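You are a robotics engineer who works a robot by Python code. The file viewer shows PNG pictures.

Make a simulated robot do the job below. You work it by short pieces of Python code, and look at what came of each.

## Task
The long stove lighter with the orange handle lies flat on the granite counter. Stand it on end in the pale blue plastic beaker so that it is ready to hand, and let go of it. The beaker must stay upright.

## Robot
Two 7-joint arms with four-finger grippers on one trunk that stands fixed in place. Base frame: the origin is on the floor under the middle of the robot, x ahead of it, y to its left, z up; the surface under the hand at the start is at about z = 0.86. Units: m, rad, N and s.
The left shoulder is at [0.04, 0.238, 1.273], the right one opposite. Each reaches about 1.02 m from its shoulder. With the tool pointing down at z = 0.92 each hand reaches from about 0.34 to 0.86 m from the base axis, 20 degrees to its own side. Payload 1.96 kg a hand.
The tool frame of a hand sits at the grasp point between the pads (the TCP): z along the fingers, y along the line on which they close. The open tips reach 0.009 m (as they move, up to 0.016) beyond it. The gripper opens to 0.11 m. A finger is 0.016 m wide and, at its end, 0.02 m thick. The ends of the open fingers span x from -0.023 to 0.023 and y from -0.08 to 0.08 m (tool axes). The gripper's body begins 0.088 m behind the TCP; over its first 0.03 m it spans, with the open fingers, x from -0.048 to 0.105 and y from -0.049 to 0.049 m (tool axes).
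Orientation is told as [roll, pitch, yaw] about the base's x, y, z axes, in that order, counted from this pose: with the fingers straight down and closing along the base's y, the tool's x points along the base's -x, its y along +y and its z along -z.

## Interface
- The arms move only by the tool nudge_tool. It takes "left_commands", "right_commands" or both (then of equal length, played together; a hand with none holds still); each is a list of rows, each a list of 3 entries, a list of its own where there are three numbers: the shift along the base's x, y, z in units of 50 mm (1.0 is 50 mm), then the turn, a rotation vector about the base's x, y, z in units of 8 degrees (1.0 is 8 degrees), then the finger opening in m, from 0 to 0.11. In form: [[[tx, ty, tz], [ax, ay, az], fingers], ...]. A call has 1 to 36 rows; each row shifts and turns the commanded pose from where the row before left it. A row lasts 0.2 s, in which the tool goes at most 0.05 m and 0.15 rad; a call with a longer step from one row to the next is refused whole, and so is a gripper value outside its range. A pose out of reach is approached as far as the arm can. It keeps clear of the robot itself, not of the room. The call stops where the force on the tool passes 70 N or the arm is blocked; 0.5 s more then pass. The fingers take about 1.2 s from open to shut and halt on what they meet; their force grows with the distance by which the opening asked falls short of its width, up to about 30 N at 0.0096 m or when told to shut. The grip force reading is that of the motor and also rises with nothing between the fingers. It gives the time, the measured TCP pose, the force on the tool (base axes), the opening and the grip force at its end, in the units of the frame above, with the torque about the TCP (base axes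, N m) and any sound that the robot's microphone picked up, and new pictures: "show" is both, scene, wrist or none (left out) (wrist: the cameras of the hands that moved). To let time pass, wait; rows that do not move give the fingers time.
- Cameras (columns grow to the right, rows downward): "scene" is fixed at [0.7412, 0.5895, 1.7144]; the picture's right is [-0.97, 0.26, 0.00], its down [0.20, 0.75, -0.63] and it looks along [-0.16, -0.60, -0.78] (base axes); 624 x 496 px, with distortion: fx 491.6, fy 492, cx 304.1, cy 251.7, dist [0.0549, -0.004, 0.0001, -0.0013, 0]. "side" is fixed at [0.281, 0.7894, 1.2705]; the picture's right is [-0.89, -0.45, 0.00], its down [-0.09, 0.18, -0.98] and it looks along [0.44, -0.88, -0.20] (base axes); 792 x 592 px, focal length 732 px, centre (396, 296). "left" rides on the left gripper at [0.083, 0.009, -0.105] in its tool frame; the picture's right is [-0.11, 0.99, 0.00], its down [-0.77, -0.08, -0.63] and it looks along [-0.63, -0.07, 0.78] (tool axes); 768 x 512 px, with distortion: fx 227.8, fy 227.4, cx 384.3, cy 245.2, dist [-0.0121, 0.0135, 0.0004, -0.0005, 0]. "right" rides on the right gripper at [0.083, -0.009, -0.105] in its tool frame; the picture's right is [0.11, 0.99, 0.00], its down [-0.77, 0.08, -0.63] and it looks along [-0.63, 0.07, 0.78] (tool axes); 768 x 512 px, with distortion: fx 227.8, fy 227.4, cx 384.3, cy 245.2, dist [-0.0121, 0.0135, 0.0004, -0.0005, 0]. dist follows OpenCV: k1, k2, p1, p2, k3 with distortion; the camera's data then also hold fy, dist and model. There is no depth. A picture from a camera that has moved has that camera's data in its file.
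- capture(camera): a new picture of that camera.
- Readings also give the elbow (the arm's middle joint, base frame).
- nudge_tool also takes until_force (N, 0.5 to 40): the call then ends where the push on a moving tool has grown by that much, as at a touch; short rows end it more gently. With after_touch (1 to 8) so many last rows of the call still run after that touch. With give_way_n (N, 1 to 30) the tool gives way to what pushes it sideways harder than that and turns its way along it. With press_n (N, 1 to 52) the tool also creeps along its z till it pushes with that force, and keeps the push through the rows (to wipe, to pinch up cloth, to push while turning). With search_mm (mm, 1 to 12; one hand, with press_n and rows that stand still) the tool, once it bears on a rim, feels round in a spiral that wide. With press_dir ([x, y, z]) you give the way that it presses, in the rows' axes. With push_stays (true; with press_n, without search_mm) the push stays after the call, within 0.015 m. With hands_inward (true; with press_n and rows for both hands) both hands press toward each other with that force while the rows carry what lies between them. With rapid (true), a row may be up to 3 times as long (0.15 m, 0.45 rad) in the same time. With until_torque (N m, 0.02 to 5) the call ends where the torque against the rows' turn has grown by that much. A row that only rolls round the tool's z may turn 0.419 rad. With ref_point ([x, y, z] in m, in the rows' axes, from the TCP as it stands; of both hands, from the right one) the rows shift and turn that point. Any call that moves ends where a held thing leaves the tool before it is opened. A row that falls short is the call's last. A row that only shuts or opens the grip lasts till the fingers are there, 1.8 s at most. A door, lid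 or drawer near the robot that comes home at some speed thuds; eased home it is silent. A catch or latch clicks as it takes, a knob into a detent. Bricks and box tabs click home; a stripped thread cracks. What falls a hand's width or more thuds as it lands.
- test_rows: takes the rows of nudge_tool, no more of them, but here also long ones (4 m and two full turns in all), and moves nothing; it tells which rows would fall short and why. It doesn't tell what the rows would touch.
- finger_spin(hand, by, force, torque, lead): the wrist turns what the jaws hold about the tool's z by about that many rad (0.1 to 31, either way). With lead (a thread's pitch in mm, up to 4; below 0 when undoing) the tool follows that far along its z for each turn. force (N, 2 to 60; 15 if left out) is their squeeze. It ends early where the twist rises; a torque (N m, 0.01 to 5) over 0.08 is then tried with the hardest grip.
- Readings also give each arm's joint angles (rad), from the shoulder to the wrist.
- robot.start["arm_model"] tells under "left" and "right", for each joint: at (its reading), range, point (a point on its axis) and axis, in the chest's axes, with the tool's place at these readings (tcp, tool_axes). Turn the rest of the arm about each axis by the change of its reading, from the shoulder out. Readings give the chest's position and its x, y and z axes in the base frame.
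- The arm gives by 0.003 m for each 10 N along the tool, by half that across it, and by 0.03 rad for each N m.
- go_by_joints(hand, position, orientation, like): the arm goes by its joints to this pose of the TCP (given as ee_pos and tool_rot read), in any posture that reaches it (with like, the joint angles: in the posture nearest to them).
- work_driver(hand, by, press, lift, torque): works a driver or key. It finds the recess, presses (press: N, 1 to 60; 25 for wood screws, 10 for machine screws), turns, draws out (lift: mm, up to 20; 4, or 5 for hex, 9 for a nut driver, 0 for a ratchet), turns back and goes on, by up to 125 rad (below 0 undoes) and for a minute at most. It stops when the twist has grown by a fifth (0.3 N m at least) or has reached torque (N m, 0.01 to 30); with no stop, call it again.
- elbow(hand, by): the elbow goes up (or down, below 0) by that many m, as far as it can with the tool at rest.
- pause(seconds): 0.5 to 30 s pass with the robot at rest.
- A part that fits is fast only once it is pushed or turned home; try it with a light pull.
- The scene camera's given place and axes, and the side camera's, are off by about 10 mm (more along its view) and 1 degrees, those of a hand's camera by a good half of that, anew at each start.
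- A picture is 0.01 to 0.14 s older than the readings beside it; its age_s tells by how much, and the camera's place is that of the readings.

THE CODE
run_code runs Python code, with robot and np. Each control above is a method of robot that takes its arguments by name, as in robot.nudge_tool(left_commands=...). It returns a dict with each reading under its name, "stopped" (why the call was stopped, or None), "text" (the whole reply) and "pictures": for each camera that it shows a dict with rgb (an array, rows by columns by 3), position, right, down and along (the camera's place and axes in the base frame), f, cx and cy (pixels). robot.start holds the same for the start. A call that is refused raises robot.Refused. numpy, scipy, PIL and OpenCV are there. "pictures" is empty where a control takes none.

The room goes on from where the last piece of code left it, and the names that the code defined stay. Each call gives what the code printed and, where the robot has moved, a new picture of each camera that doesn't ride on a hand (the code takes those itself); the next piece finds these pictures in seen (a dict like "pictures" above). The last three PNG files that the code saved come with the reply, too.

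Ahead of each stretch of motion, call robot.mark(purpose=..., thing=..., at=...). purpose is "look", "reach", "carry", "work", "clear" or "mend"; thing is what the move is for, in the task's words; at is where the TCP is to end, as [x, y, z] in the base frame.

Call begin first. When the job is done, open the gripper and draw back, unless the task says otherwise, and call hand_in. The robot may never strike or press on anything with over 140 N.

Request:
begin()

```text
The code runs in /workdir/runs/start0.
time: 0.0
left_ee_pos: [0.4074, 0.1835, 1.2655]
left_tool_rot: [-0.002, 0.003, 0.093]
left_wrist_force: [-0.6, 0.6, 0.4]
left_wrist_torque: [-0.01, -0.01, 0.01]
left_gripper_width: 0.1101
left_finger_force: 0.0
left_joint angles: [1.88, 0.733, -1.276, 2.18, -1.929, 2.313, -2.349]
left_elbow: [0.3699, 0.51, 1.3889]
right_ee_pos: [0.4293, -0.1243, 1.2801]
right_tool_rot: [0.001, 0.0, 0.091]
right_wrist_force: [-0.8, -0.8, -1.8]
right_wrist_torque: [-0.01, -0.04, 0.04]
right_gripper_width: 0.11
right_finger_force: 0.0
right_joint angles: [1.915, 0.579, -1.312, 2.061, -1.918, 2.278, -2.482]
right_elbow: [0.401, -0.4526, 1.4109]
chest position: [-0.0013, 0.0005, 1.2734]
chest axes: [[1.0, 0.0, 0.0], [0.0, 1.0, 0.0], [0.0, 0.0, 1.0]]
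at 0 s; pictures: scene, side
```

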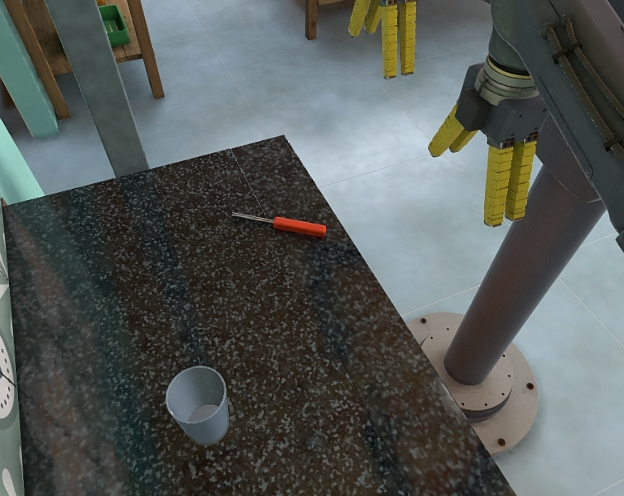

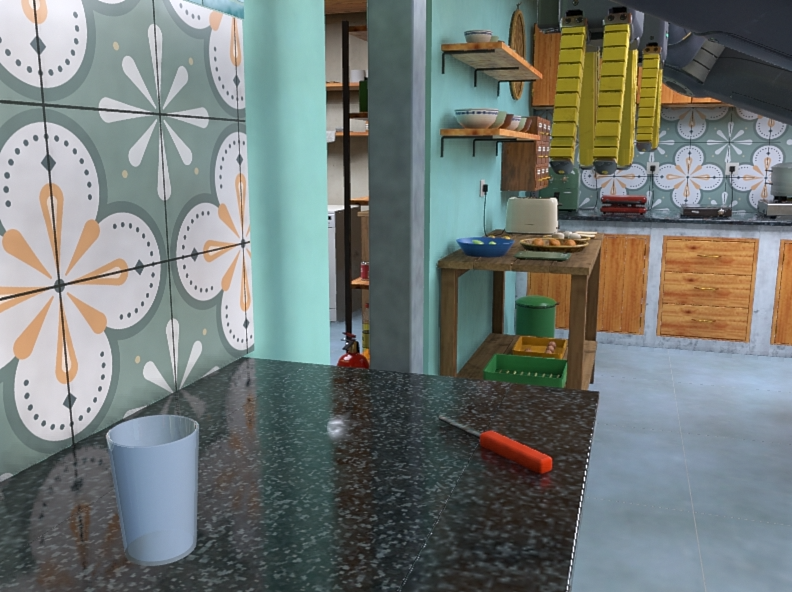

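```python
import numpy as np, cv2
from PIL import Image
print(robot.start.keys())
P = robot.start['pictures']
for k,v in P.items():
    print(k, {a:(b if a!='rgb' else b.shape) for a,b in v.items()})
print(robot.start['arm_model'])
def crop(p, box, s, name):
    im = Image.fromarray(p['rgb']).crop(box)
    im = im.resize((im.width*s, im.height*s), Image.BICUBIC)
    im.save(name)
crop(P['scene'], (220,190,340,260), 8, 'a.png')
crop(P['side'], (425,400,570,490), 7, 'b.png')
L = robot.capture(camera='left'); R = robot.capture(camera='right')
print(L.keys())
Image.fromarray(np.vstack([L['pictures']['left']['rgb'],R['pictures']['right']['rgb']])).save('c.png')
```

```text
dict_keys(['stopped', 'text', 'time', 'left_ee_pos', 'left_tool_rot', 'left_wrist_force', 'left_wrist_torque', 'left_gripper_width', 'left_finger_force', 'left_joint angles', 'left_elbow', 'right_ee_pos', 'right_tool_rot', 'right_wrist_force', 'right_wrist_torque', 'right_gripper_width', 'right_finger_force', 'right_joint angles', 'right_elbow', 'chest position', 'chest axes', 'pictures', 'arm_model'])
scene {'position': array([0.7412, 0.5895, 1.7144]), 'right': array([-0.9651,  0.262 ,  0.    ]), 'down': array([ 0.2043,  0.7524, -0.6263]), 'along': array([-0.1641, -0.6044, -0.7796]), 'f': 491.6, 'cx': 304.1, 'cy': 251.7, 'fy': 492.0, 'dist': array([ 0.0549, -0.004 ,  0.0001, -0.0013,  0.    ]), 'model': 'radial', 'age_s': 0.034, 'rgb': (496, 624, 3)}
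right {'position': array([ 0.3489, -0.1406,  1.3853]), 'right': array([-1.977e-01,  9.802e-01, -4.000e-04]), 'down': array([0.7621, 0.1539, 0.6289]), 'along': array([ 0.6165,  0.124 , -0.7775]), 'f': 227.8, 'cx': 384.3, 'cy': 245.2, 'fy': 227.4, 'dist': array([-0.0121,  0.0135,  0.0004, -0.0005,  0.    ]), 'model': 'radial', 'age_s': 0.039, 'rgb': (512, 768, 3)}
left {'position': array([0.3258, 0.185 , 1.369 ]), 'right': array([ 0.0124,  0.9999, -0.0016]), 'down': array([ 0.777 , -0.0086,  0.6294]), 'along': array([ 0.6293, -0.009 , -0.777 ]), 'f': 227.8, 'cx': 384.3, 'cy': 245.2, 'fy': 227.4, 'dist': array([-0.0121,  0.0135,  0.0004, -0.0005,  0.    ]), 'model': 'radial', 'age_s': 0.035, 'rgb': (512, 768, 3)}
side {'position': array([0.281 , 0.7894, 1.2705]), 'right': array([-0.8933, -0.4495,  0.    ]), 'down': array([-0.0881,  0.1751, -0.9806]), 'along': array([ 0.4407, -0.876 , -0.196 ]), 'f': 732.2, 'cx': 396.0, 'cy': 296.0, 'age_s': 0.025, 'rgb': (592, 792, 3)}
{'left': {'at': [1.87972, 0.73286, -1.27514, 2.17992, -1.92824, 2.31274, -2.34921], 'range': [[-1.15192, 2.96706], [-0.40143, 2.56563], [-2.56563, 2.56563], [0.03491, 2.51327], [-2.86234, 2.86234], [-2.86234, 2.86234], [-3.00197, 3.00197]], 'point': [[0.04, 0.1611, 0.0], [0.04, 0.2383, 0.0], [0.134, 0.3271, 0.03], [0.3706, 0.5109, 0.1156], [0.4021, 0.4094, 0.159], [0.4073, 0.1838, 0.2193], [0.4072, 0.1837, 0.1643]], 'axis': [[0.0, -1.0, 0.0], [-0.3041, 0.0, 0.9526], [-0.708, -0.6691, -0.226], [0.4766, -0.2165, -0.852], [-0.0223, 0.9659, -0.258], [0.5573, 0.6639, 0.4986], [0.001, 0.0015, 1.0]], 'slides': [False, False, False, False, False, False, False], 'tcp': [0.4071, 0.1834, -0.0085], 'tool_axes': [[-0.9956, -0.0938, 0.0011], [-0.0938, 0.9956, -0.0014], [-0.001, -0.0015, -1.0]]}, 'right': {'at': [1.91532, 0.57997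, -1.31214, 2.06054, -1.91864, 2.27748, -2.48151], 'range': [[-1.15192, 2.96706], [-0.40143, 2.56563], [-2.56563, 2.56563], [0.03491, 2.51327], [-2.86234, 2.86234], [-2.86234, 2.86234], [-3.00197, 3.00197]], 'point': [[0.04, -0.1611, 0.0], [0.04, -0.2383, 0.0], [0.1445, -0.3111, 0.0375], [0.4021, -0.454, 0.1389], [0.4307, -0.3507, 0.1797], [0.4292, -0.1238, 0.2352], [0.4292, -0.1238, 0.1802]], 'axis': [[0.0, -1.0, 0.0], [0.3377, 0.0, -0.9413], [0.7874, -0.548, 0.2825], [-0.4583, -0.2139, 0.8626], [-0.0066, 0.9714, 0.2374], [-0.5915, 0.6329, -0.4995], [-0.0004, 0.0007, -1.0]], 'slides': [False, False, False, False, False, False, False], 'tcp': [0.4291, -0.1237, 0.0073], 'tool_axes': [[-0.9958, -0.0914, 0.0004], [-0.0914, 0.9958, 0.0007], [-0.0004, 0.0007, -1.0]]}}
dict_keys(['stopped', 'text', 'taken', 'pictures'])
at 0 s; pictures: a.png, b.png, c.png
```

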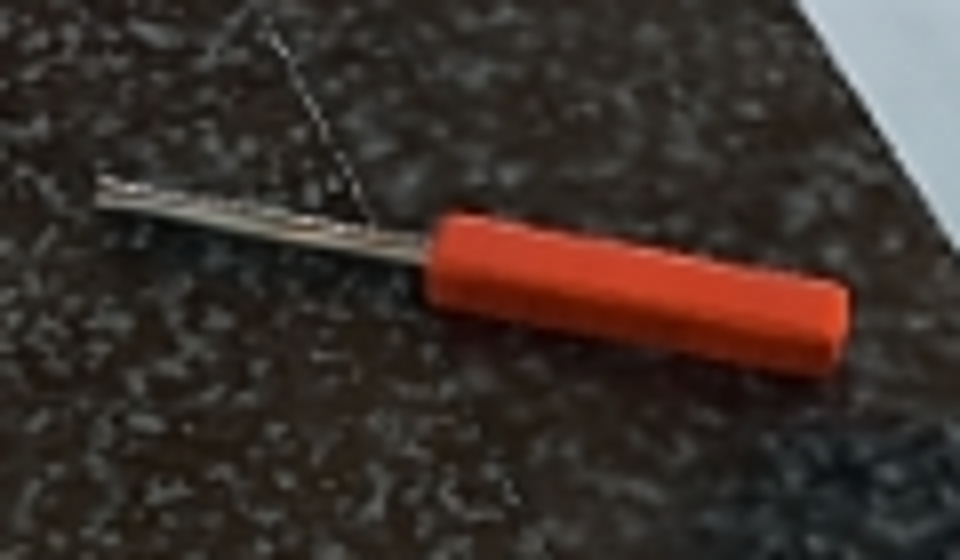

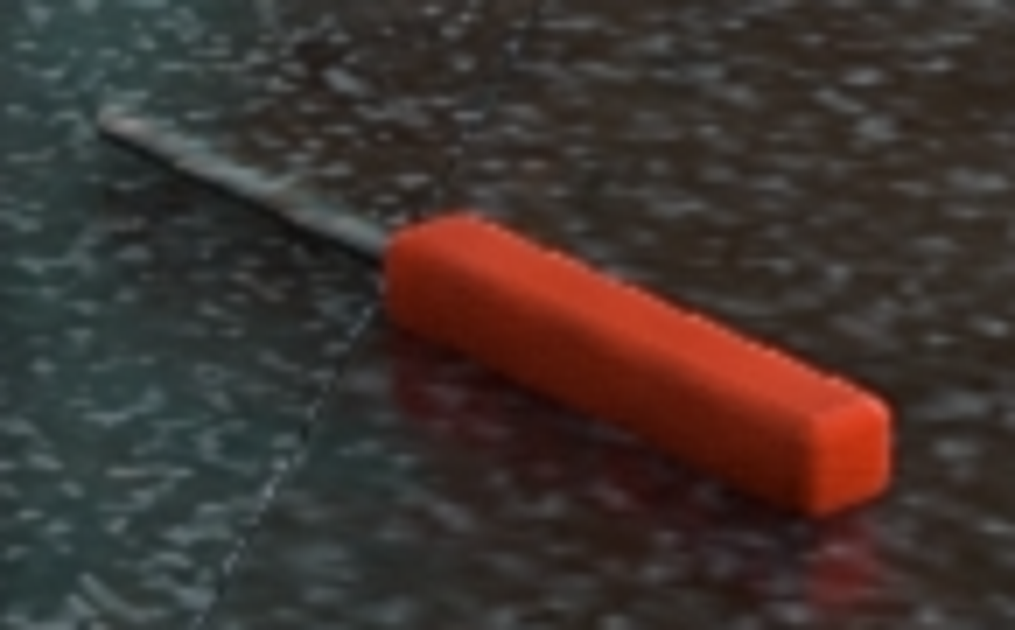

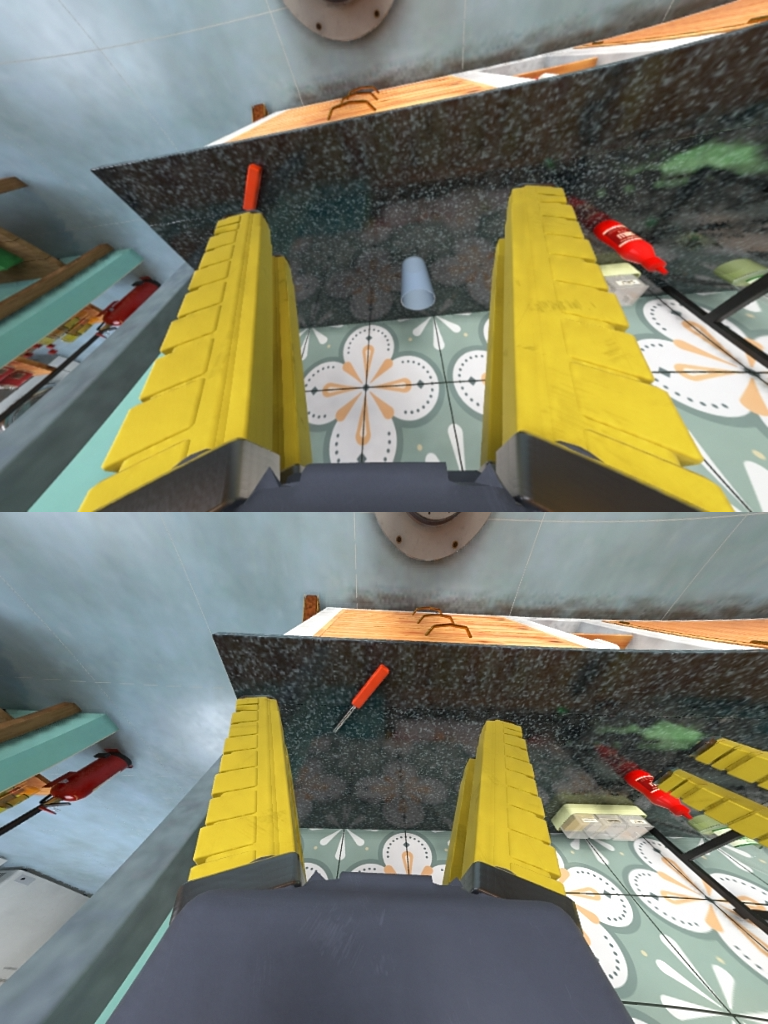

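```python
P['left']=L['pictures']['left']; P['right']=R['pictures']['right']
def ray(p, uv):
    K=np.array([[p['f'],0,p['cx']],[0,p.get('fy',p['f']),p['cy']],[0,0,1.]])
    d=np.array(p.get('dist',np.zeros(5)),float)
    x,y=cv2.undistortPoints(np.array([[uv]],float),K,d)[0,0]
    v=np.array(p['right'])*x+np.array(p['down'])*y+np.array(p['along'])
    return np.array(p['position'],float), v/np.linalg.norm(v)
def onz(p,uv,z):
    o,v=ray(p,uv); return o+v*(z-o[2])/v[2]
def tri(obs):
    A=np.zeros((3,3));b=np.zeros(3);rs=[]
    for p,uv in obs:
        o,v=ray(p,uv);M=np.eye(3)-np.outer(v,v);A+=M;b+=M@o;rs.append((o,M))
    X=np.linalg.solve(A,b)
    return X,[round(float(np.linalg.norm(M@(X-o))),4) for o,M in rs]
def proj(p,X):
    K=np.array([[p['f'],0,p['cx']],[0,p.get('fy',p['f']),p['cy']],[0,0,1.]])
    d=np.array(p.get('dist',np.zeros(5)),float)
    Rm=np.array([p['right'],p['down'],p['along']])
    Xc=(np.atleast_2d(X)-p['position'])@Rm.T
    return cv2.projectPoints(Xc,np.zeros(3),np.zeros(3),K,d)[0][:,0]
np.set_printoptions(precision=4,suppress=True)
def cr(p,box,s):
    im = Image.fromarray(p['rgb']).crop(box)
    return im.resize((im.width*s, im.height*s), Image.BICUBIC)
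a=cr(P['scene'],(155,355,245,455),8); b=cr(P['side'],(90,400,220,580),5)
im=Image.new('RGB',(a.width+b.width,900)); im.paste(a,(0,0)); im.paste(b,(a.width,0)); im.save('a.png')
cr(P['right'],(320,140,400,230),10).save('b.png')
cr(P['left'],(385,245,455,320),10).save('c.png')
```

```text
at 0 s; pictures: a.png, b.png, c.png
```

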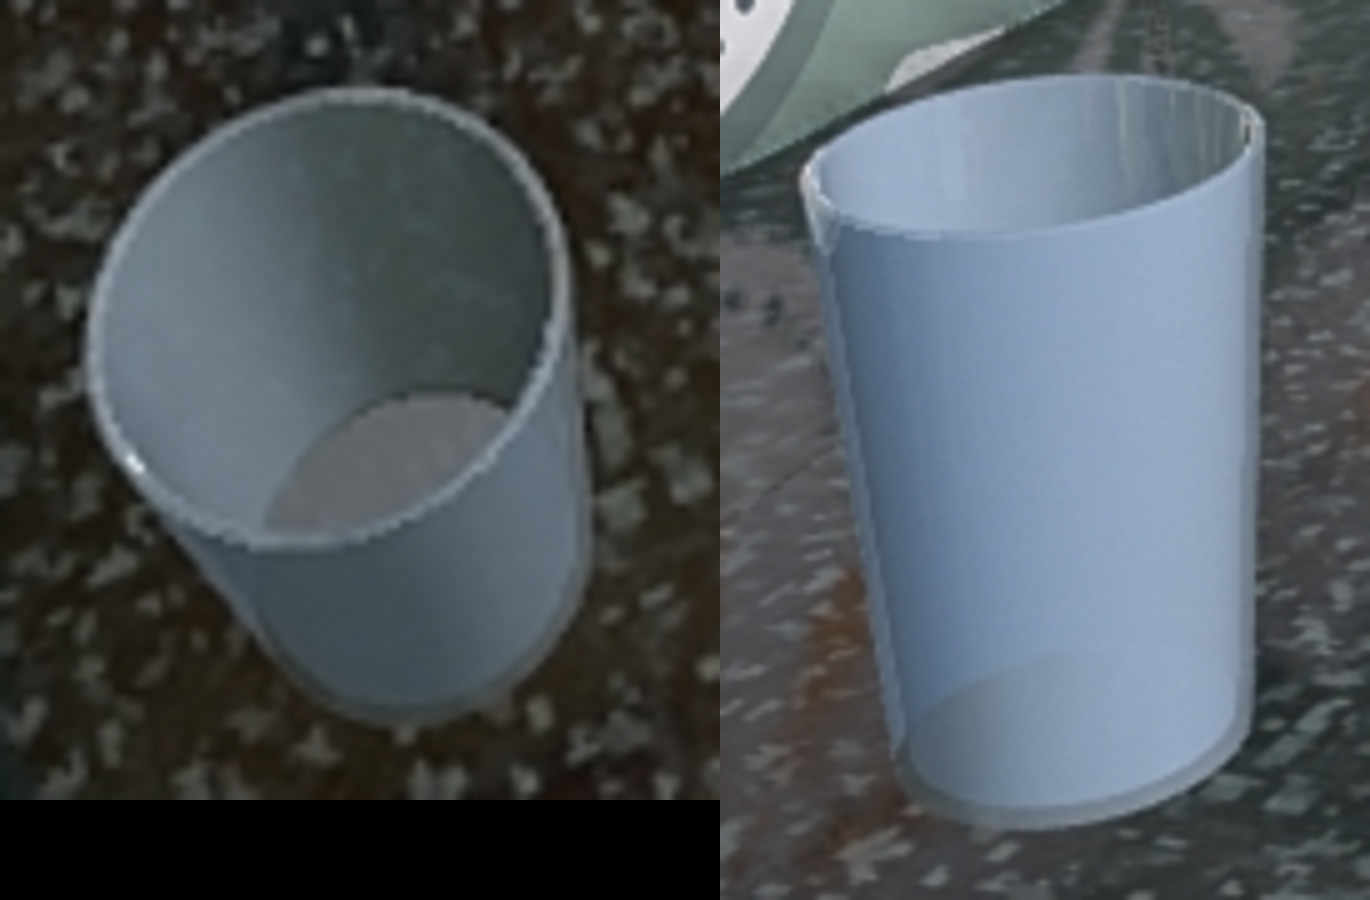

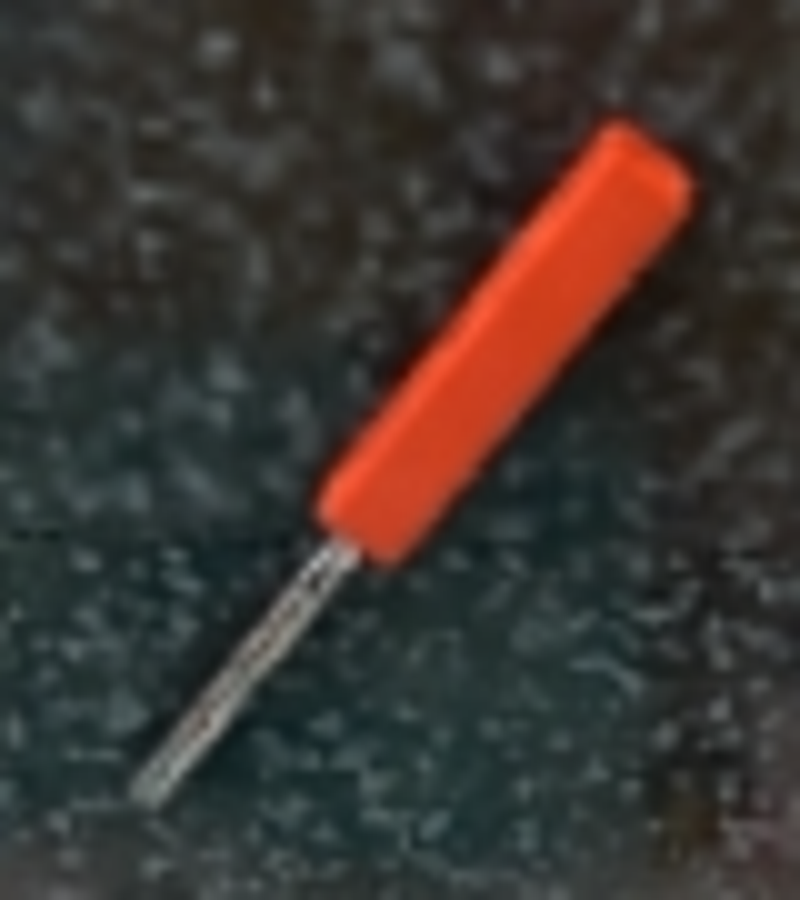

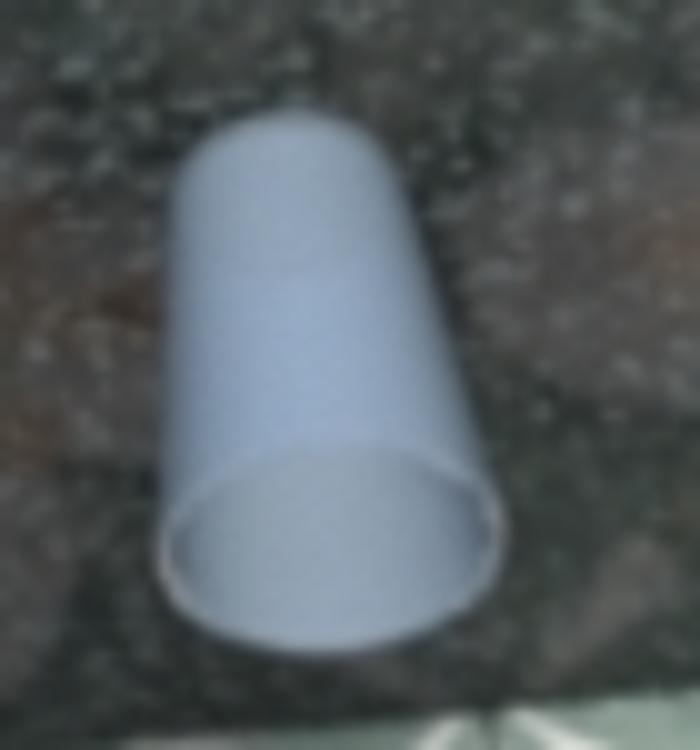

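```python
def px(box,s,u,v): return (box[0]+u/s-0.5, box[1]+v/s-0.5)
S,D,Lc,Rc=P['scene'],P['side'],P['left'],P['right']
tip=tri([(S,px((220,190),8,97,192)),(D,px((425,400),7,102,120)),(Rc,px((320,140),10,143,800))]);print('tip',tip)
neck=tri([(S,px((220,190),8,436,255)),(D,px((425,400),7,425,266)),(Rc,px((320,140),10,352,535))]);print('neck',neck)
butt=tri([(S,px((220,190),8,840,328)),(D,px((425,400),7,853,458)),(Rc,px((320,140),10,658,150))]);print('butt',butt)
print(np.linalg.norm(tip[0]-butt[0]),np.linalg.norm(neck[0]-butt[0]))
rim=tri([(S,px((155,355),8,330,318)),(D,px((90,400),5,1033-720,156)),(Lc,px((385,245),10,332,547))]);print('rim',rim)
bot=tri([(S,px((155,355),8,422,560)),(D,px((90,400),5,1073-720,745)),(Lc,px((385,245),10,287,190))]);print('bot',bot)
cor=tri([(S,(284,135)),(D,(599,392)),(Lc,(92,170)),(Rc,(213,122))]);print('corner',cor)
for z in (.86,.87):
  print([onz(Rc,px((320,140),10,*q),z) for q in [(143,800),(352,535),(658,150)]])
z=rim[0][2]
print([onz(S,px((155,355),8,*q),z) for q in [(88,350),(570,290),(360,86),(290,550)]])
print([onz(Lc,px((385,245),10,*q),z) for q in [(158,560),(507,530)]])
```

```text
tip (array([ 0.7014, -0.2103,  0.868 ]), [0.0096, 0.0084, 0.0028])
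neck (array([ 0.6111, -0.1638,  0.8671]), [0.0077, 0.0068, 0.0015])
butt (array([ 0.5059, -0.1079,  0.8674]), [0.0063, 0.006, 0.0011])
0.22068197170806686 0.1191621119496488
rim (array([0.8216, 0.2632, 0.9899]), [0.009, 0.0055, 0.0045])
bot (array([0.822 , 0.2624, 0.8557]), [0.011, 0.0054, 0.0075])
corner (array([ 0.5128, -0.471 ,  0.8595]), [0.0091, 0.0073, 0.0011, 0.0032])
[array([ 0.7043, -0.2092,  0.86  ]), array([ 0.615 , -0.1627,  0.86  ]), array([ 0.5077, -0.1065,  0.86  ])]
[array([ 0.6976, -0.2079,  0.87  ]), array([ 0.61  , -0.1623,  0.87  ]), array([ 0.5047, -0.1071,  0.87  ])]
[array([0.8655, 0.2472, 0.9899]), array([0.7761, 0.26  , 0.9899]), array([0.8093, 0.2072, 0.9899]), array([0.8333, 0.2953, 0.9899])]
[array([0.8235, 0.221 , 0.9899]), array([0.8119, 0.3125, 0.9899])]
at 0 s; pictures: none, as the robot has not moved
```

```python
from scipy.spatial.transform import Rotation as Ro, Slerp
R0=Ro.from_matrix(np.diag([-1.,1,-1]))
def rot(rpy): return Ro.from_euler('xyz',rpy)*R0
def rpy(Rr): return (Rr*R0.inv()).as_euler('xyz')
rad=np.radians
def rows_from(p0,r0,poses):
    out=[]
    for p,r,g in poses:
        out.append([[float(x) for x in (np.array(p)-p0)/0.05],[float(x) for x in (r*r0.inv()).as_rotvec()/rad(8)],float(g)])
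        p0,r0=np.array(p),r
    return out
p0=np.array(robot.start['right_ee_pos']); r0=rot(robot.start['right_tool_rot'])
d=tip[0]-butt[0]; d[2]=0; d/=np.linalg.norm(d); yaw=np.arctan2(d[1],d[0]); print(np.degrees(yaw))
g=butt[0]+d*0.038; g[2]=0.88
rg=rot([0,rad(-10),yaw])
B=np.array([0.821,0.263,0.86])
for h in (35,50,65,80):
    hv=np.array([np.cos(rad(h)),np.sin(rad(h)),0])
    rf=rot([0,rad(80),rad(h-180)]); rl=rot([0,rad(66),rad(h-180)])
    poses=[(g+[0,0,.08],rg,.06),(g,rg,.06),(g+[0,0,.1],rg,.02),(B+[0,0,.36],rf,.02),(B+[0,0,.19],rf,.02),(B+hv*.044+[0,0,.18],rl,.02)]
    t=robot.test_rows(right_commands=rows_from(p0,r0,poses)); print(h,t['text'])
print([onz(S,q,.86) for q in [(284,135),(400,315),(515,494),(4,205),(20,490)]])
```

```text
-27.627613380517282
35 right hand would fall short: row 4, 5, 6 (row 4: joint 5 at its end (1 is at the shoulder); short by 0.041 m and 0.192 rad; another posture of the arm reaches the last pose)
50 every row is in reach
65 right hand would fall short: row 6 (row 6: joint 2 at its end (1 is at the shoulder); short by 0.02 m and 0.105 rad; no clear posture reaches the last pose from here)
80 right hand would fall short: row 4, 5, 6 (row 4: the arm is stretched; short by 0.014 m and 0.052 rad; no clear posture reaches the last pose from here)
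[array([ 0.5069, -0.4833,  0.86  ]), array([0.4176, 0.1356, 0.86  ]), array([0.3687, 0.4859, 0.86  ]), array([ 1.2072, -0.3946,  0.86  ]), array([1.1174, 0.2734, 0.86  ])]
at 0 s; pictures: scene, side
```

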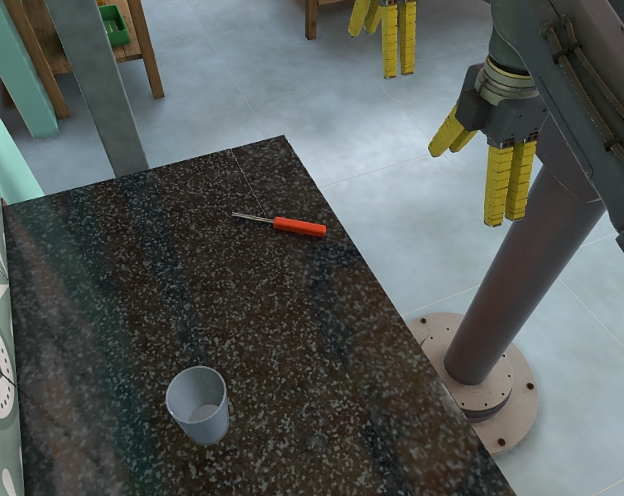

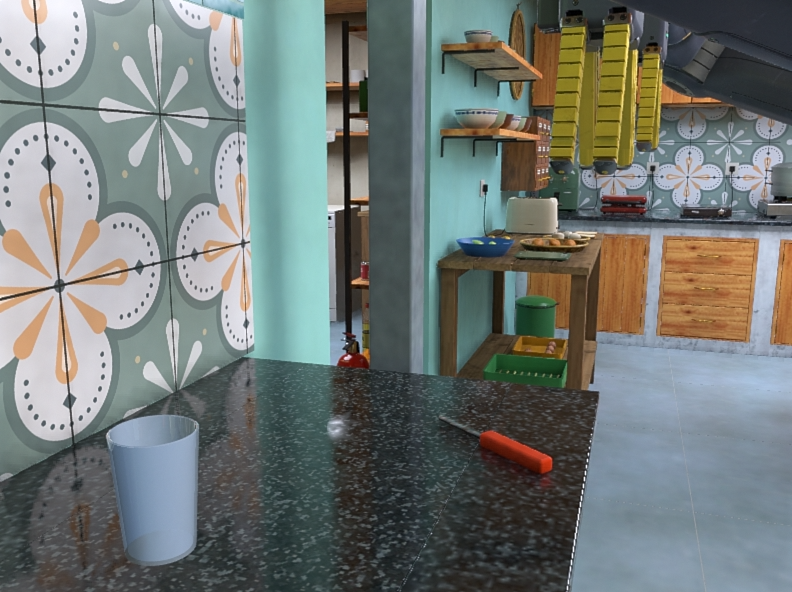

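```python
for h in (40,45,50,55,60):
    hv=np.array([np.cos(rad(h)),np.sin(rad(h)),0])
    rf=rot([0,rad(76),rad(h-180)]); rl=rot([0,rad(66),rad(h-180)])
    poses=[(g+[0,0,.08],rg,.06),(g,rg,.06),(g+[0,0,.1],rg,.02),(B+hv*.012+[0,0,.35],rf,.02),(B+hv*.012+[0,0,.19],rf,.02),(B+hv*.044+[0,0,.18],rl,.02),(B-hv*.06+[0,0,.25],rl,.06)]
    t=robot.test_rows(right_commands=rows_from(p0,r0,poses)); print(h,t['text'])
print(t)
```

```text
40 right hand would fall short: row 5 (row 5: joint 5 at its end (1 is at the shoulder); short by 0.098 m and 0.0 rad; another posture of the arm reaches the last pose)
45 every row is in reach
50 every row is in reach
55 right hand would fall short: row 6 (row 6: joint 2 at its end (1 is at the shoulder); short by 0.005 m and 0.017 rad; another posture of the arm reaches the last pose)
60 right hand would fall short: row 6 (row 6: the arm would meet the robot's body; short by 0.011 m and 0.052 rad; another posture of the arm reaches the last pose)
{'stopped': None, 'text': "right hand would fall short: row 6 (row 6: the arm would meet the robot's body; short by 0.011 m and 0.052 rad; another posture of the arm reaches the last pose)", 'right hand would fall short': "row 6 (row 6: the arm would meet the robot's body; short by 0.011 m and 0.052 rad; another posture of the arm reaches the last pose)", 'pictures': {}}
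at 0 s; pictures: scene, side
```

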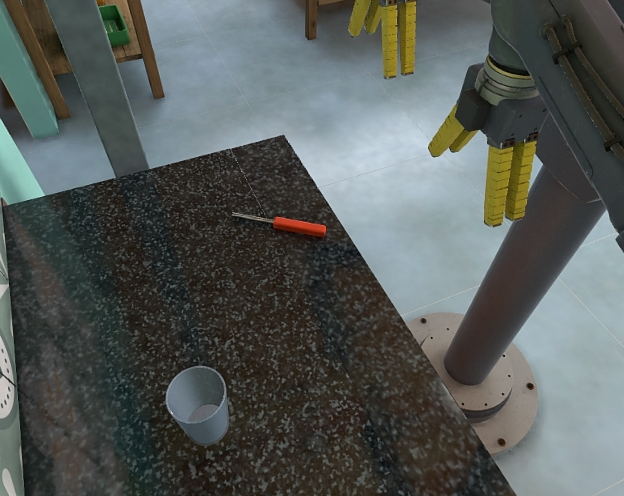

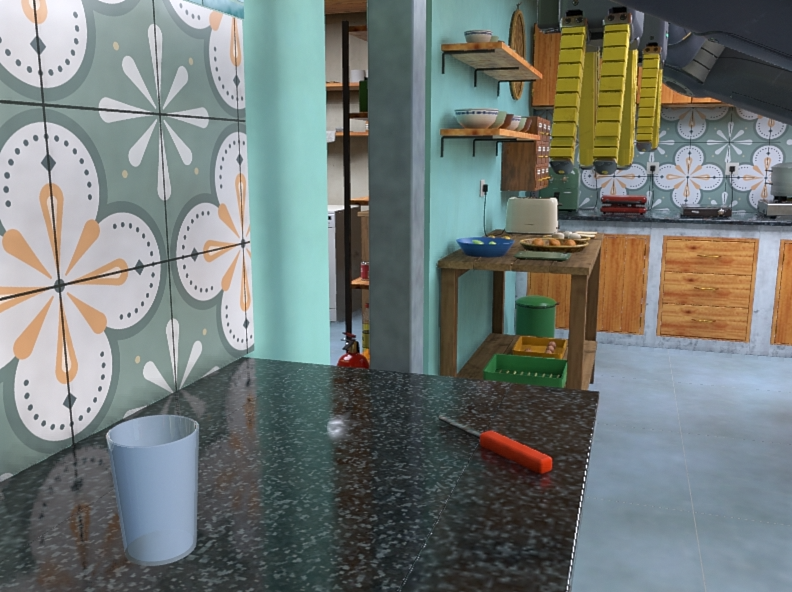

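```python
pl=np.array(robot.start['left_ee_pos']); rl0=rot(robot.start['left_tool_rot'])
for h in (-50,-30,-10,10,30,50,70):
    hv=np.array([np.cos(rad(h)),np.sin(rad(h)),0])
    rf=rot([0,rad(76),rad(h-180)]); rl=rot([0,rad(66),rad(h-180)])
    poses=[(g+[0,0,.08],rg,.06),(g,rg,.06),(g+[0,0,.1],rg,.02),(B+hv*.012+[0,0,.35],rf,.02),(B+hv*.012+[0,0,.19],rf,.02),(B+hv*.044+[0,0,.18],rl,.02),(B-hv*.06+[0,0,.25],rl,.06)]
    t=robot.test_rows(left_commands=rows_from(pl,rl0,poses)); print(h,t['text'])
AM=robot.start['arm_model']; CH=np.array(robot.start['chest position'])
def fk(side,q):
    m=AM[side]; Rm=np.eye(3); t=np.zeros(3); pts=[]
    for i in range(7):
        a=np.array(m['axis'][i]); a=a/np.linalg.norm(a); p=np.array(m['point'][i])
        pts.append(Rm@p+t+CH)
        Ri=Ro.from_rotvec(a*(q[i]-m['at'][i])).as_matrix()
        t=t+Rm@(p-Ri@p); Rm=Rm@Ri
    return Rm@np.array(m['tcp'])+t+CH, Ro.from_matrix(Rm@np.array(m['tool_axes']).T), np.array(pts)
from scipy.optimize import least_squares
def ik(side,p,r,q0,w=0.02):
    rg_=np.array(AM[side]['range'])
    def f(q):
        a,b,_=fk(side,q); return np.r_[(a-p)*3,(b*r.inv()).as_rotvec(),w*(q-q0)]
    s=least_squares(f,np.clip(q0,rg_[:,0]+1e-4,rg_[:,1]-1e-4),bounds=(rg_[:,0],rg_[:,1]))
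    return s.x,np.linalg.norm(s.fun[:6])
h=47;hv=np.array([np.cos(rad(h)),np.sin(rad(h)),0])
rf=rot([0,rad(76),rad(h-180)]); rl=rot([0,rad(66),rad(h-180)])
poses=[(g+[0,0,.08],rg,.06),(g,rg,.06),(g+[0,0,.1],rg,.02),(B+hv*.012+[0,0,.35],rf,.02),(B+hv*.012+[0,0,.19],rf,.02),(B+hv*.044+[0,0,.18],rl,.02),(B-hv*.06+[0,0,.25],rl,.06)]
q=np.array(AM['right']['at']);pa,ra=p0,r0
for pb,rb,_ in poses:
    for s in np.linspace(0,1,11)[1:]:
        q,e=ik('right',pa+(pb-pa)*s,Ro.from_rotvec((rb*ra.inv()).as_rotvec()*s)*ra,q)
    pa,ra=pb,rb; print(q,round(e,4),fk('right',q)[2][[3,5]].round(3).tolist())
```

```text
-50 left hand would fall short: row 1, 2, 3, 4 (row 1: the arm would meet the other arm; short by 0.18 m and 0.227 rad; another posture of the arm reaches the last pose)
-30 left hand would fall short: row 1, 2, 3, 4 (row 1: the arm would meet the other arm; short by 0.18 m and 0.227 rad; another posture of the arm reaches the last pose)
-10 left hand would fall short: row 1, 2, 3, 4, 5, 6, 7 (row 1: the arm would meet the other arm; short by 0.18 m and 0.227 rad; another posture of the arm reaches the last pose)
10 left hand would fall short: row 1, 2, 3, 4, 5, 6, 7 (row 1: the arm would meet the other arm; short by 0.18 m and 0.227 rad; another posture of the arm reaches the last pose)
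30 left hand would fall short: row 1, 2, 3, 4, 5, 6, 7 (row 1: the arm would meet the other arm; short by 0.18 m and 0.227 rad; another posture of the arm reaches the last pose)
50 left hand would fall short: row 1, 2, 3, 4, 5, 6, 7 (row 1: the arm would meet the other arm; short by 0.18 m and 0.227 rad; another posture of the arm reaches the last pose)
70 left hand would fall short: row 1, 2, 3, 4, 5, 6, 7 (row 1: the arm would meet the other arm; short by 0.18 m and 0.227 rad; another posture of the arm reaches the last pose)
[ 1.379   0.5546 -1.5666  1.9856 -2.5656  1.9625 -1.8698] 0.0 [[0.425, -0.443, 1.198], [0.504, -0.107, 1.184]]
[ 1.2497  0.5414 -1.6069  1.9167 -2.6543  1.8552 -1.8409] 0.0 [[0.414, -0.437, 1.147], [0.504, -0.107, 1.104]]
[ 1.4117  0.5563 -1.5549  1.9962 -2.5413  1.9876 -1.8791] 0.0 [[0.427, -0.443, 1.212], [0.504, -0.107, 1.204]]
[ 1.1198 -0.3609 -0.4189  0.9668 -2.8623  0.9151 -0.4718] 0.0003 [[0.42, -0.069, 1.122], [0.678, 0.11, 1.265]]
[ 0.9414 -0.3605 -0.4227  0.8277 -2.6626  0.6282 -0.6556] 0.0001 [[0.387, -0.069, 1.057], [0.678, 0.11, 1.105]]
[ 1.2002 -0.4014 -0.6587  0.4139 -2.4161  0.5603 -0.5741] 0.0016 [[0.42, -0.046, 1.153], [0.709, 0.143, 1.133]]
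[ 1.0297 -0.1014 -0.784   1.2624 -2.8313  1.0506 -0.1839] 0.0001 [[0.426, -0.17, 1.068], [0.638, 0.067, 1.203]]
at 0 s; pictures: scene, side
```

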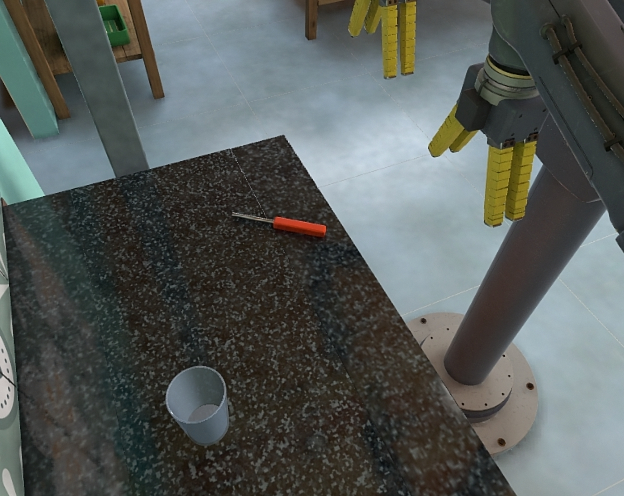

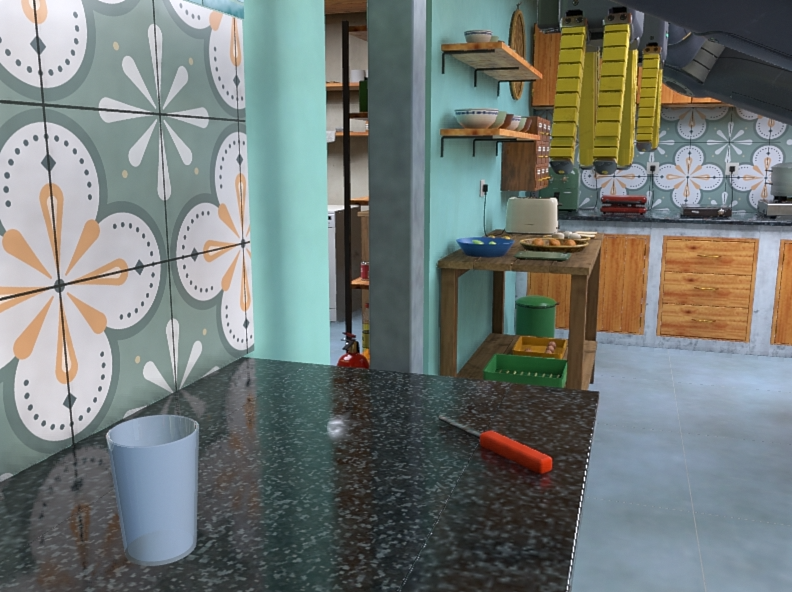

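```python
for h in (45,55,62,70,80):
    hv=np.array([np.cos(rad(h)),np.sin(rad(h)),0])
    rf=rot([0,rad(82),rad(h-180)]); rl=rot([0,rad(93),rad(h-180)])
    poses=[(g+[0,0,.08],rg,.06),(g,rg,.06),(g+[0,0,.1],rg,.02),(B-hv*.005+[0,0,.35],rf,.02),(B-hv*.01+[0,0,.19],rf,.02),(B-hv*.044+[0,0,.18],rl,.02),(B-hv*.14+[0,0,.22],rl,.06)]
    t=robot.test_rows(right_commands=rows_from(p0,r0,poses)); print(h,t['text'])
    q=np.array(AM['right']['at']);pa,ra=p0,r0
    for i,(pb,rb,_) in enumerate(poses):
        for s in np.linspace(0,1,7)[1:]:
            q,e=ik('right',pa+(pb-pa)*s,Ro.from_rotvec((rb*ra.inv()).as_rotvec()*s)*ra,q)
        pa,ra=pb,rb
        if i>2: print('  ',q.round(2),round(e,4),fk('right',q)[2][[3,5]].round(3).tolist())
```

```text
45 every row is in reach
   [ 1.05 -0.29 -0.53  1.1  -2.86  0.8  -0.31] 0.0019 [[0.416, -0.094, 1.09], [0.658, 0.099, 1.242]]
   [ 0.87 -0.27 -0.58  0.98 -2.66  0.49 -0.44] 0.0002 [[0.379, -0.103, 1.022], [0.654, 0.096, 1.082]]
   [ 0.78 -0.17 -0.69  1.08 -2.38  0.21 -0.48] 0.0002 [[0.361, -0.142, 0.984], [0.629, 0.071, 1.028]]
   [ 0.58 -0.1  -0.54  1.55 -2.72  0.57 -0.42] 0.0001 [[0.304, -0.176, 0.923], [0.561, 0.003, 1.068]]
55 every row is in reach
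   [ 1.07 -0.32 -0.37  1.01 -2.57  0.89 -0.75] 0.0003 [[0.418, -0.087, 1.1], [0.689, 0.074, 1.242]]
   [ 0.89 -0.32 -0.36  0.87 -2.3   0.69 -1.09] 0.0002 [[0.382, -0.088, 1.036], [0.686, 0.07, 1.082]]
   [ 0.76 -0.3  -0.28  0.97 -1.98  0.66 -1.44] 0.0002 [[0.351, -0.096, 0.991], [0.665, 0.041, 1.028]]
   [ 0.61 -0.17 -0.32  1.43 -2.29  0.82 -1.06] 0.0001 [[0.314, -0.154, 0.935], [0.61, -0.038, 1.068]]
62 every row is in reach
   [ 1.13 -0.29 -0.38  0.9  -2.33  0.93 -0.96] 0.0003 [[0.431, -0.099, 1.12], [0.713, 0.059, 1.242]]
   [ 0.96 -0.31 -0.33  0.74 -2.11  0.81 -1.35] 0.0003 [[0.399, -0.093, 1.059], [0.71, 0.055, 1.082]]
   [ 0.83 -0.3  -0.22  0.84 -1.9   0.84 -1.64] 0.0001 [[0.372, -0.1, 1.014], [0.693, 0.023, 1.028]]
   [ 0.69 -0.14 -0.28  1.31 -2.1   0.94 -1.27] 0.0001 [[0.34, -0.168, 0.955], [0.648, -0.062, 1.068]]
70 every row is in reach
   [ 1.21 -0.28 -0.39  0.73 -2.09  1.01 -1.23] 0.0005 [[0.444, -0.104, 1.153], [0.742, 0.046, 1.242]]
   [ 1.09 -0.31 -0.3   0.49 -1.92  0.96 -1.66] 0.0005 [[0.423, -0.093, 1.106], [0.74, 0.042, 1.082]]
   [ 0.96 -0.28 -0.2   0.59 -1.78  1.03 -1.88] 0.0001 [[0.404, -0.108, 1.058], [0.728, 0.008, 1.028]]
   [ 0.79 -0.11 -0.27  1.11 -1.93  1.09 -1.5 ] 0.0001 [[0.374, -0.18, 0.989], [0.695, -0.082, 1.068]]
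80 right hand would fall short: row 4, 5, 6 (row 4: the arm is stretched; short by 0.006 m and 0.017 rad; another posture of the arm reaches the last pose)
   [ 1.42 -0.32 -0.38  0.24 -1.79  1.19 -1.71] 0.0088 [[0.456, -0.089, 1.243], [0.778, 0.035, 1.242]]
   [ 1.24 -0.32 -0.34  0.17 -1.74  1.15 -1.97] 0.059 [[0.443, -0.089, 1.169], [0.758, 0.027, 1.087]]
   [ 1.17 -0.28 -0.24  0.17 -1.64  1.26 -2.19] 0.0527 [[0.441, -0.108, 1.139], [0.755, -0.008, 1.035]]
   [ 0.99 -0.09 -0.31  0.72 -1.73  1.32 -1.83] 0.0002 [[0.424, -0.186, 1.059], [0.757, -0.099, 1.068]]
at 0 s; pictures: scene, side
```

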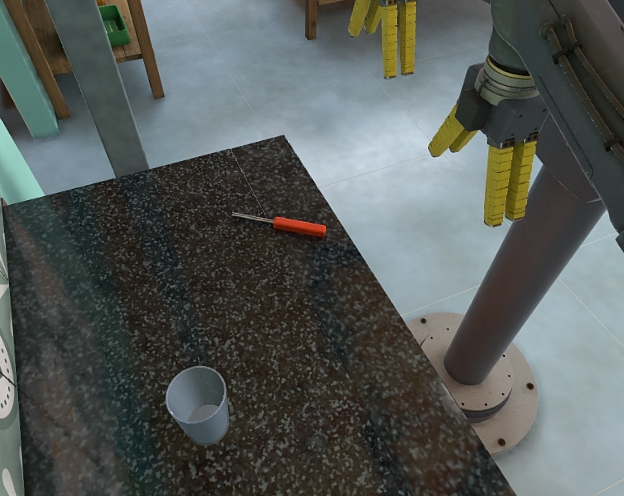

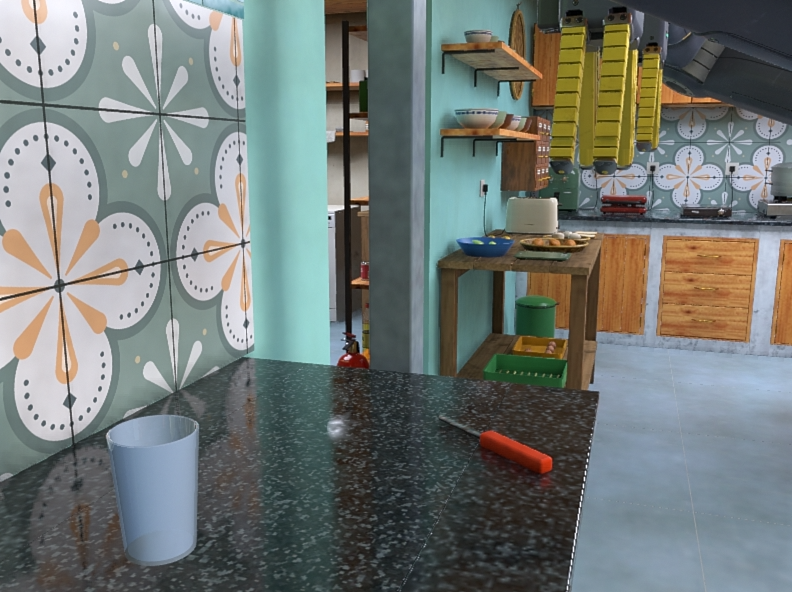

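```python
def ease(n): 
    s=np.linspace(0,1,n+1)[1:]; return 3*s**2-2*s**3
def line(pa,ra,pb,rb,n,ga,gb):
    rv=(rb*ra.inv()).as_rotvec()
    return [(pa+(pb-pa)*s,Ro.from_rotvec(rv*s)*ra,ga+(gb-ga)*s) for s in ease(n)]
cp,crt=p0.copy(),r0
def go(poses,**kw):
    global cp,crt,last
    last=robot.nudge_tool(right_commands=rows_from(cp,crt,poses),**kw)
    cp,crt=np.array(poses[-1][0]),poses[-1][1]
    print('\n'.join(l for l in last['text'].split('\n') if not l.startswith(('left','chest'))))
    return last
pre=g+np.array([0,0,.07])
robot.mark(purpose='reach',thing='stove lighter',at=pre.tolist())
r1=go(line(cp,crt,pre,rg,13,.11,.06),show='wrist')
W1=r1['pictures']['right']; cr(W1,(184,60,584,400),3).save('a.png'); print(pre)
```

```text
time: 3.0
right_ee_pos: [0.5381, -0.1233, 0.9505]
right_tool_rot: [-0.004, -0.173, -0.484]
right_wrist_force: [-0.1, -0.2, 0.5]
right_wrist_torque: [0.0, -0.03, 0.02]
right_gripper_width: 0.0609
right_finger_force: 2.3
right_joint angles: [1.379, 0.546, -1.592, 1.983, -2.564, 1.941, -1.847]
right_elbow: [0.427, -0.4428, 1.1982]
right joints allow a turn about the tool's z of: [5.061, -1.571]
[ 0.5395 -0.1256  0.95  ]
at 3 s; pictures: scene, side, a.png
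```

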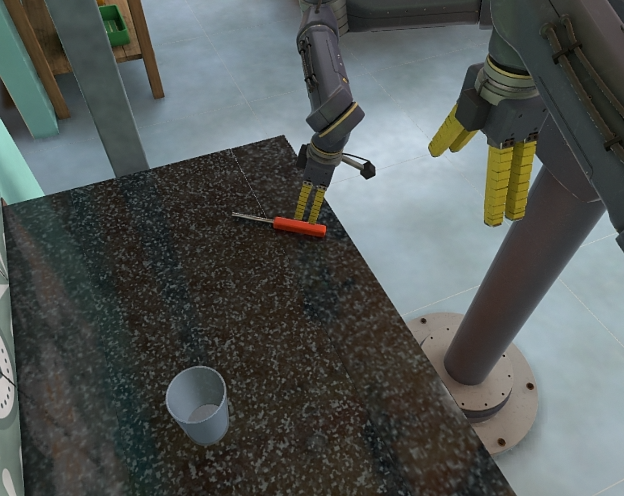

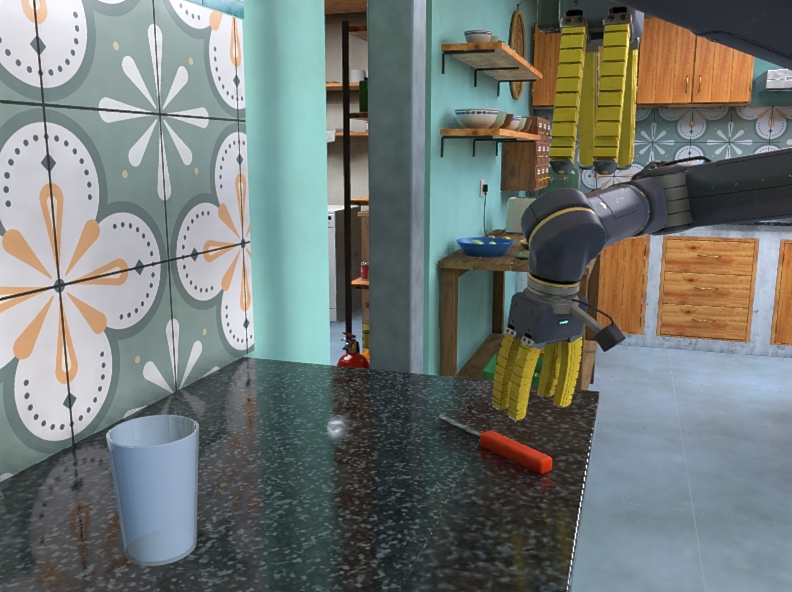

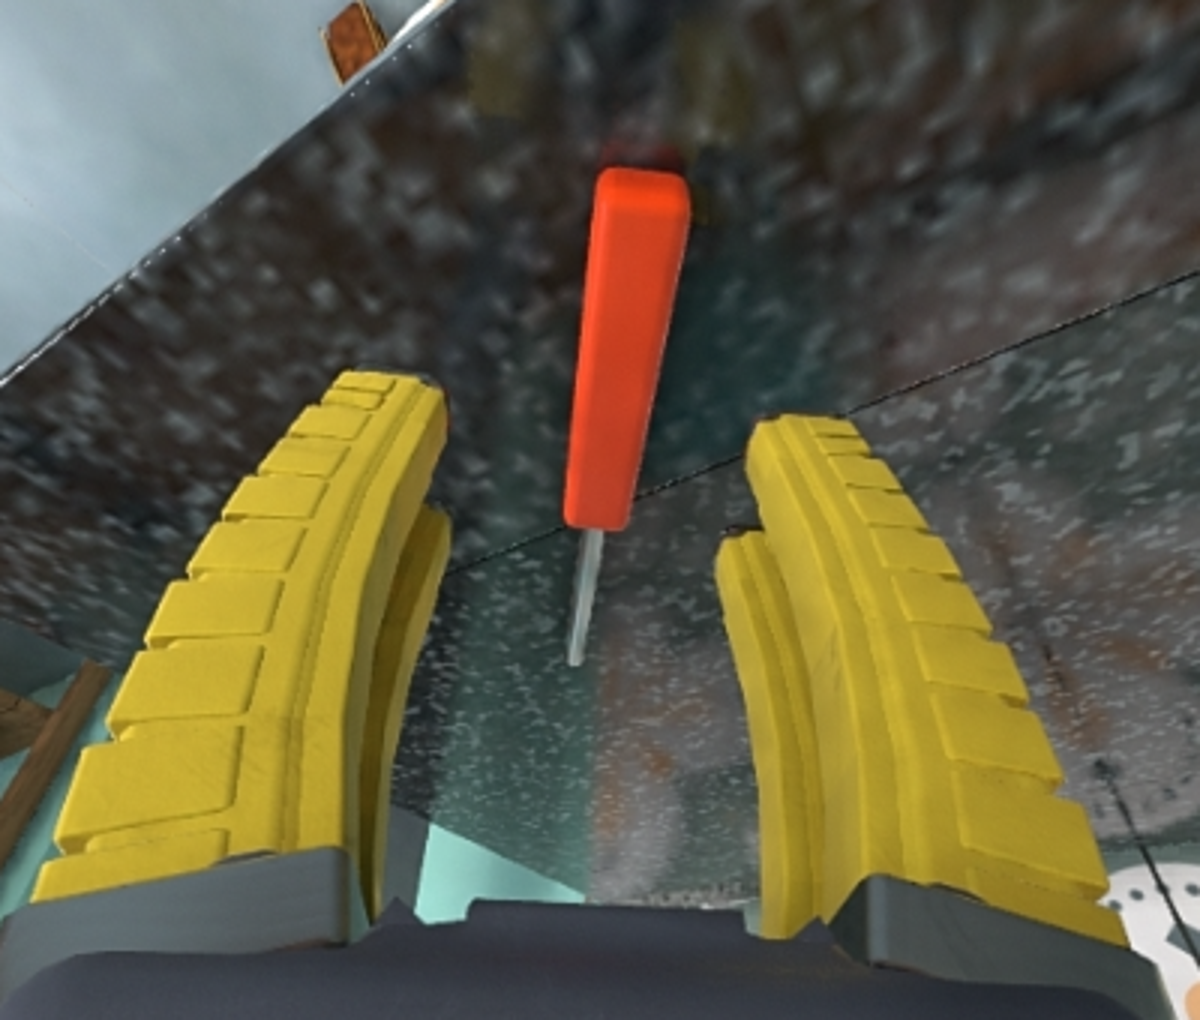

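```python
S1,D1=seen['scene'],seen['side']
w=lambda u,v: px((184,60),3,u,v)
rr=lambda u,v: px((320,140),10,u,v)
t2=tri([(W1,w(575,662)),(Rc,rr(143,800))]);print('tip',t2)
print('neck top',tri([(W1,w(596,529)),(Rc,rr(353,545))]))
print('butt top',tri([(W1,w(641,212)),(Rc,rr(648,170))]))
print('butt bottom',tri([(W1,w(643,170)),(Rc,rr(660,146))]))
pm=np.array(r1['right_ee_pos']); rm=rot(r1['right_tool_rot'])
for z in (.868,.878):
  for nm,q in dict(tip=(575,662),neck=(596,529),nl=(564,518),nr=(630,520),butt=(641,212),bl=(593,208),br=(691,213)).items():
    X=onz(W1,w(*q),z); print(z,nm,X,rm.inv().apply(X-pm))
# fingers expected
for X in ([.015,-.0305,0],[.015,.0305,0],[-.015,-.0305,0],[-.015,.0305,0],[.023,-.04,.014],[.023,.04,.014]):
    print(X,(proj(W1,pm+rm.apply(X))[0]+.5-[184,60])*3, (proj(D1,pm+rm.apply(X))[0]+.5-[470,330])*7)
cr(D1,(470,330,600,485),7).save('b.png')
cr(S1,(270,165,350,245),10).save('c.png')
```

```text
tip (array([ 0.7074, -0.2083,  0.8573]), [0.0017, 0.0017])
neck top (array([ 0.6183, -0.1608,  0.8616]), [0.0018, 0.0018])
butt top (array([ 0.5156, -0.1067,  0.8574]), [0.0024, 0.0024])
butt bottom (array([ 0.5149, -0.1044,  0.8362]), [0.001, 0.001])
0.868 tip [ 0.6937 -0.2001  0.868 ] [-0.1567  0.0049  0.1111]
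0.868 neck [ 0.6136 -0.1569  0.868 ] [-0.0671  0.0058  0.0954]
0.868 nl [ 0.6043 -0.1656  0.868 ] [-0.0629 -0.0062  0.0948]
0.868 nr [ 0.6135 -0.1437  0.868 ] [-0.0609  0.0174  0.0943]
0.868 butt [ 0.5139 -0.1046  0.868 ] [0.0439 0.0056 0.0761]
0.868 bl [ 0.5088 -0.1151  0.868 ] [ 0.0435 -0.006   0.0762]
0.868 br [ 0.5185 -0.0934  0.868 ] [0.045  0.0176 0.0758]
0.878 tip [ 0.6793 -0.1933  0.878 ] [-0.1428  0.0042  0.0985]
0.878 neck [ 0.6039 -0.1527  0.878 ] [-0.0584  0.005   0.0838]
0.878 nl [ 0.5951 -0.1608  0.878 ] [-0.0545 -0.0063  0.0831]
0.878 nr [ 0.6038 -0.1402  0.878 ] [-0.0526  0.0159  0.0827]
0.878 butt [ 0.51   -0.1034  0.878 ] [0.0461 0.0048 0.0655]
0.878 bl [ 0.5053 -0.1133  0.878 ] [ 0.0457 -0.0061  0.0656]
0.878 br [ 0.5143 -0.0929  0.878 ] [0.0471 0.0161 0.0653]
[0.015, -0.0305, 0] [435.8689 465.2143] [602.9177 457.9803]
[0.015, 0.0305, 0] [770.9305 495.7577] [375.132  522.2397]
[-0.015, -0.0305, 0] [442.5441 589.9365] [490.0959 392.5231]
[-0.015, 0.0305, 0] [733.8814 612.9332] [263.5721 452.9436]
[0.023, -0.04, 0.014] [396.571  384.1786] [655.3183 531.1663]
[0.023, 0.04, 0.014] [815.7305 425.5659] [356.9705 619.5908]
at 3 s; pictures: b.png, c.png
```

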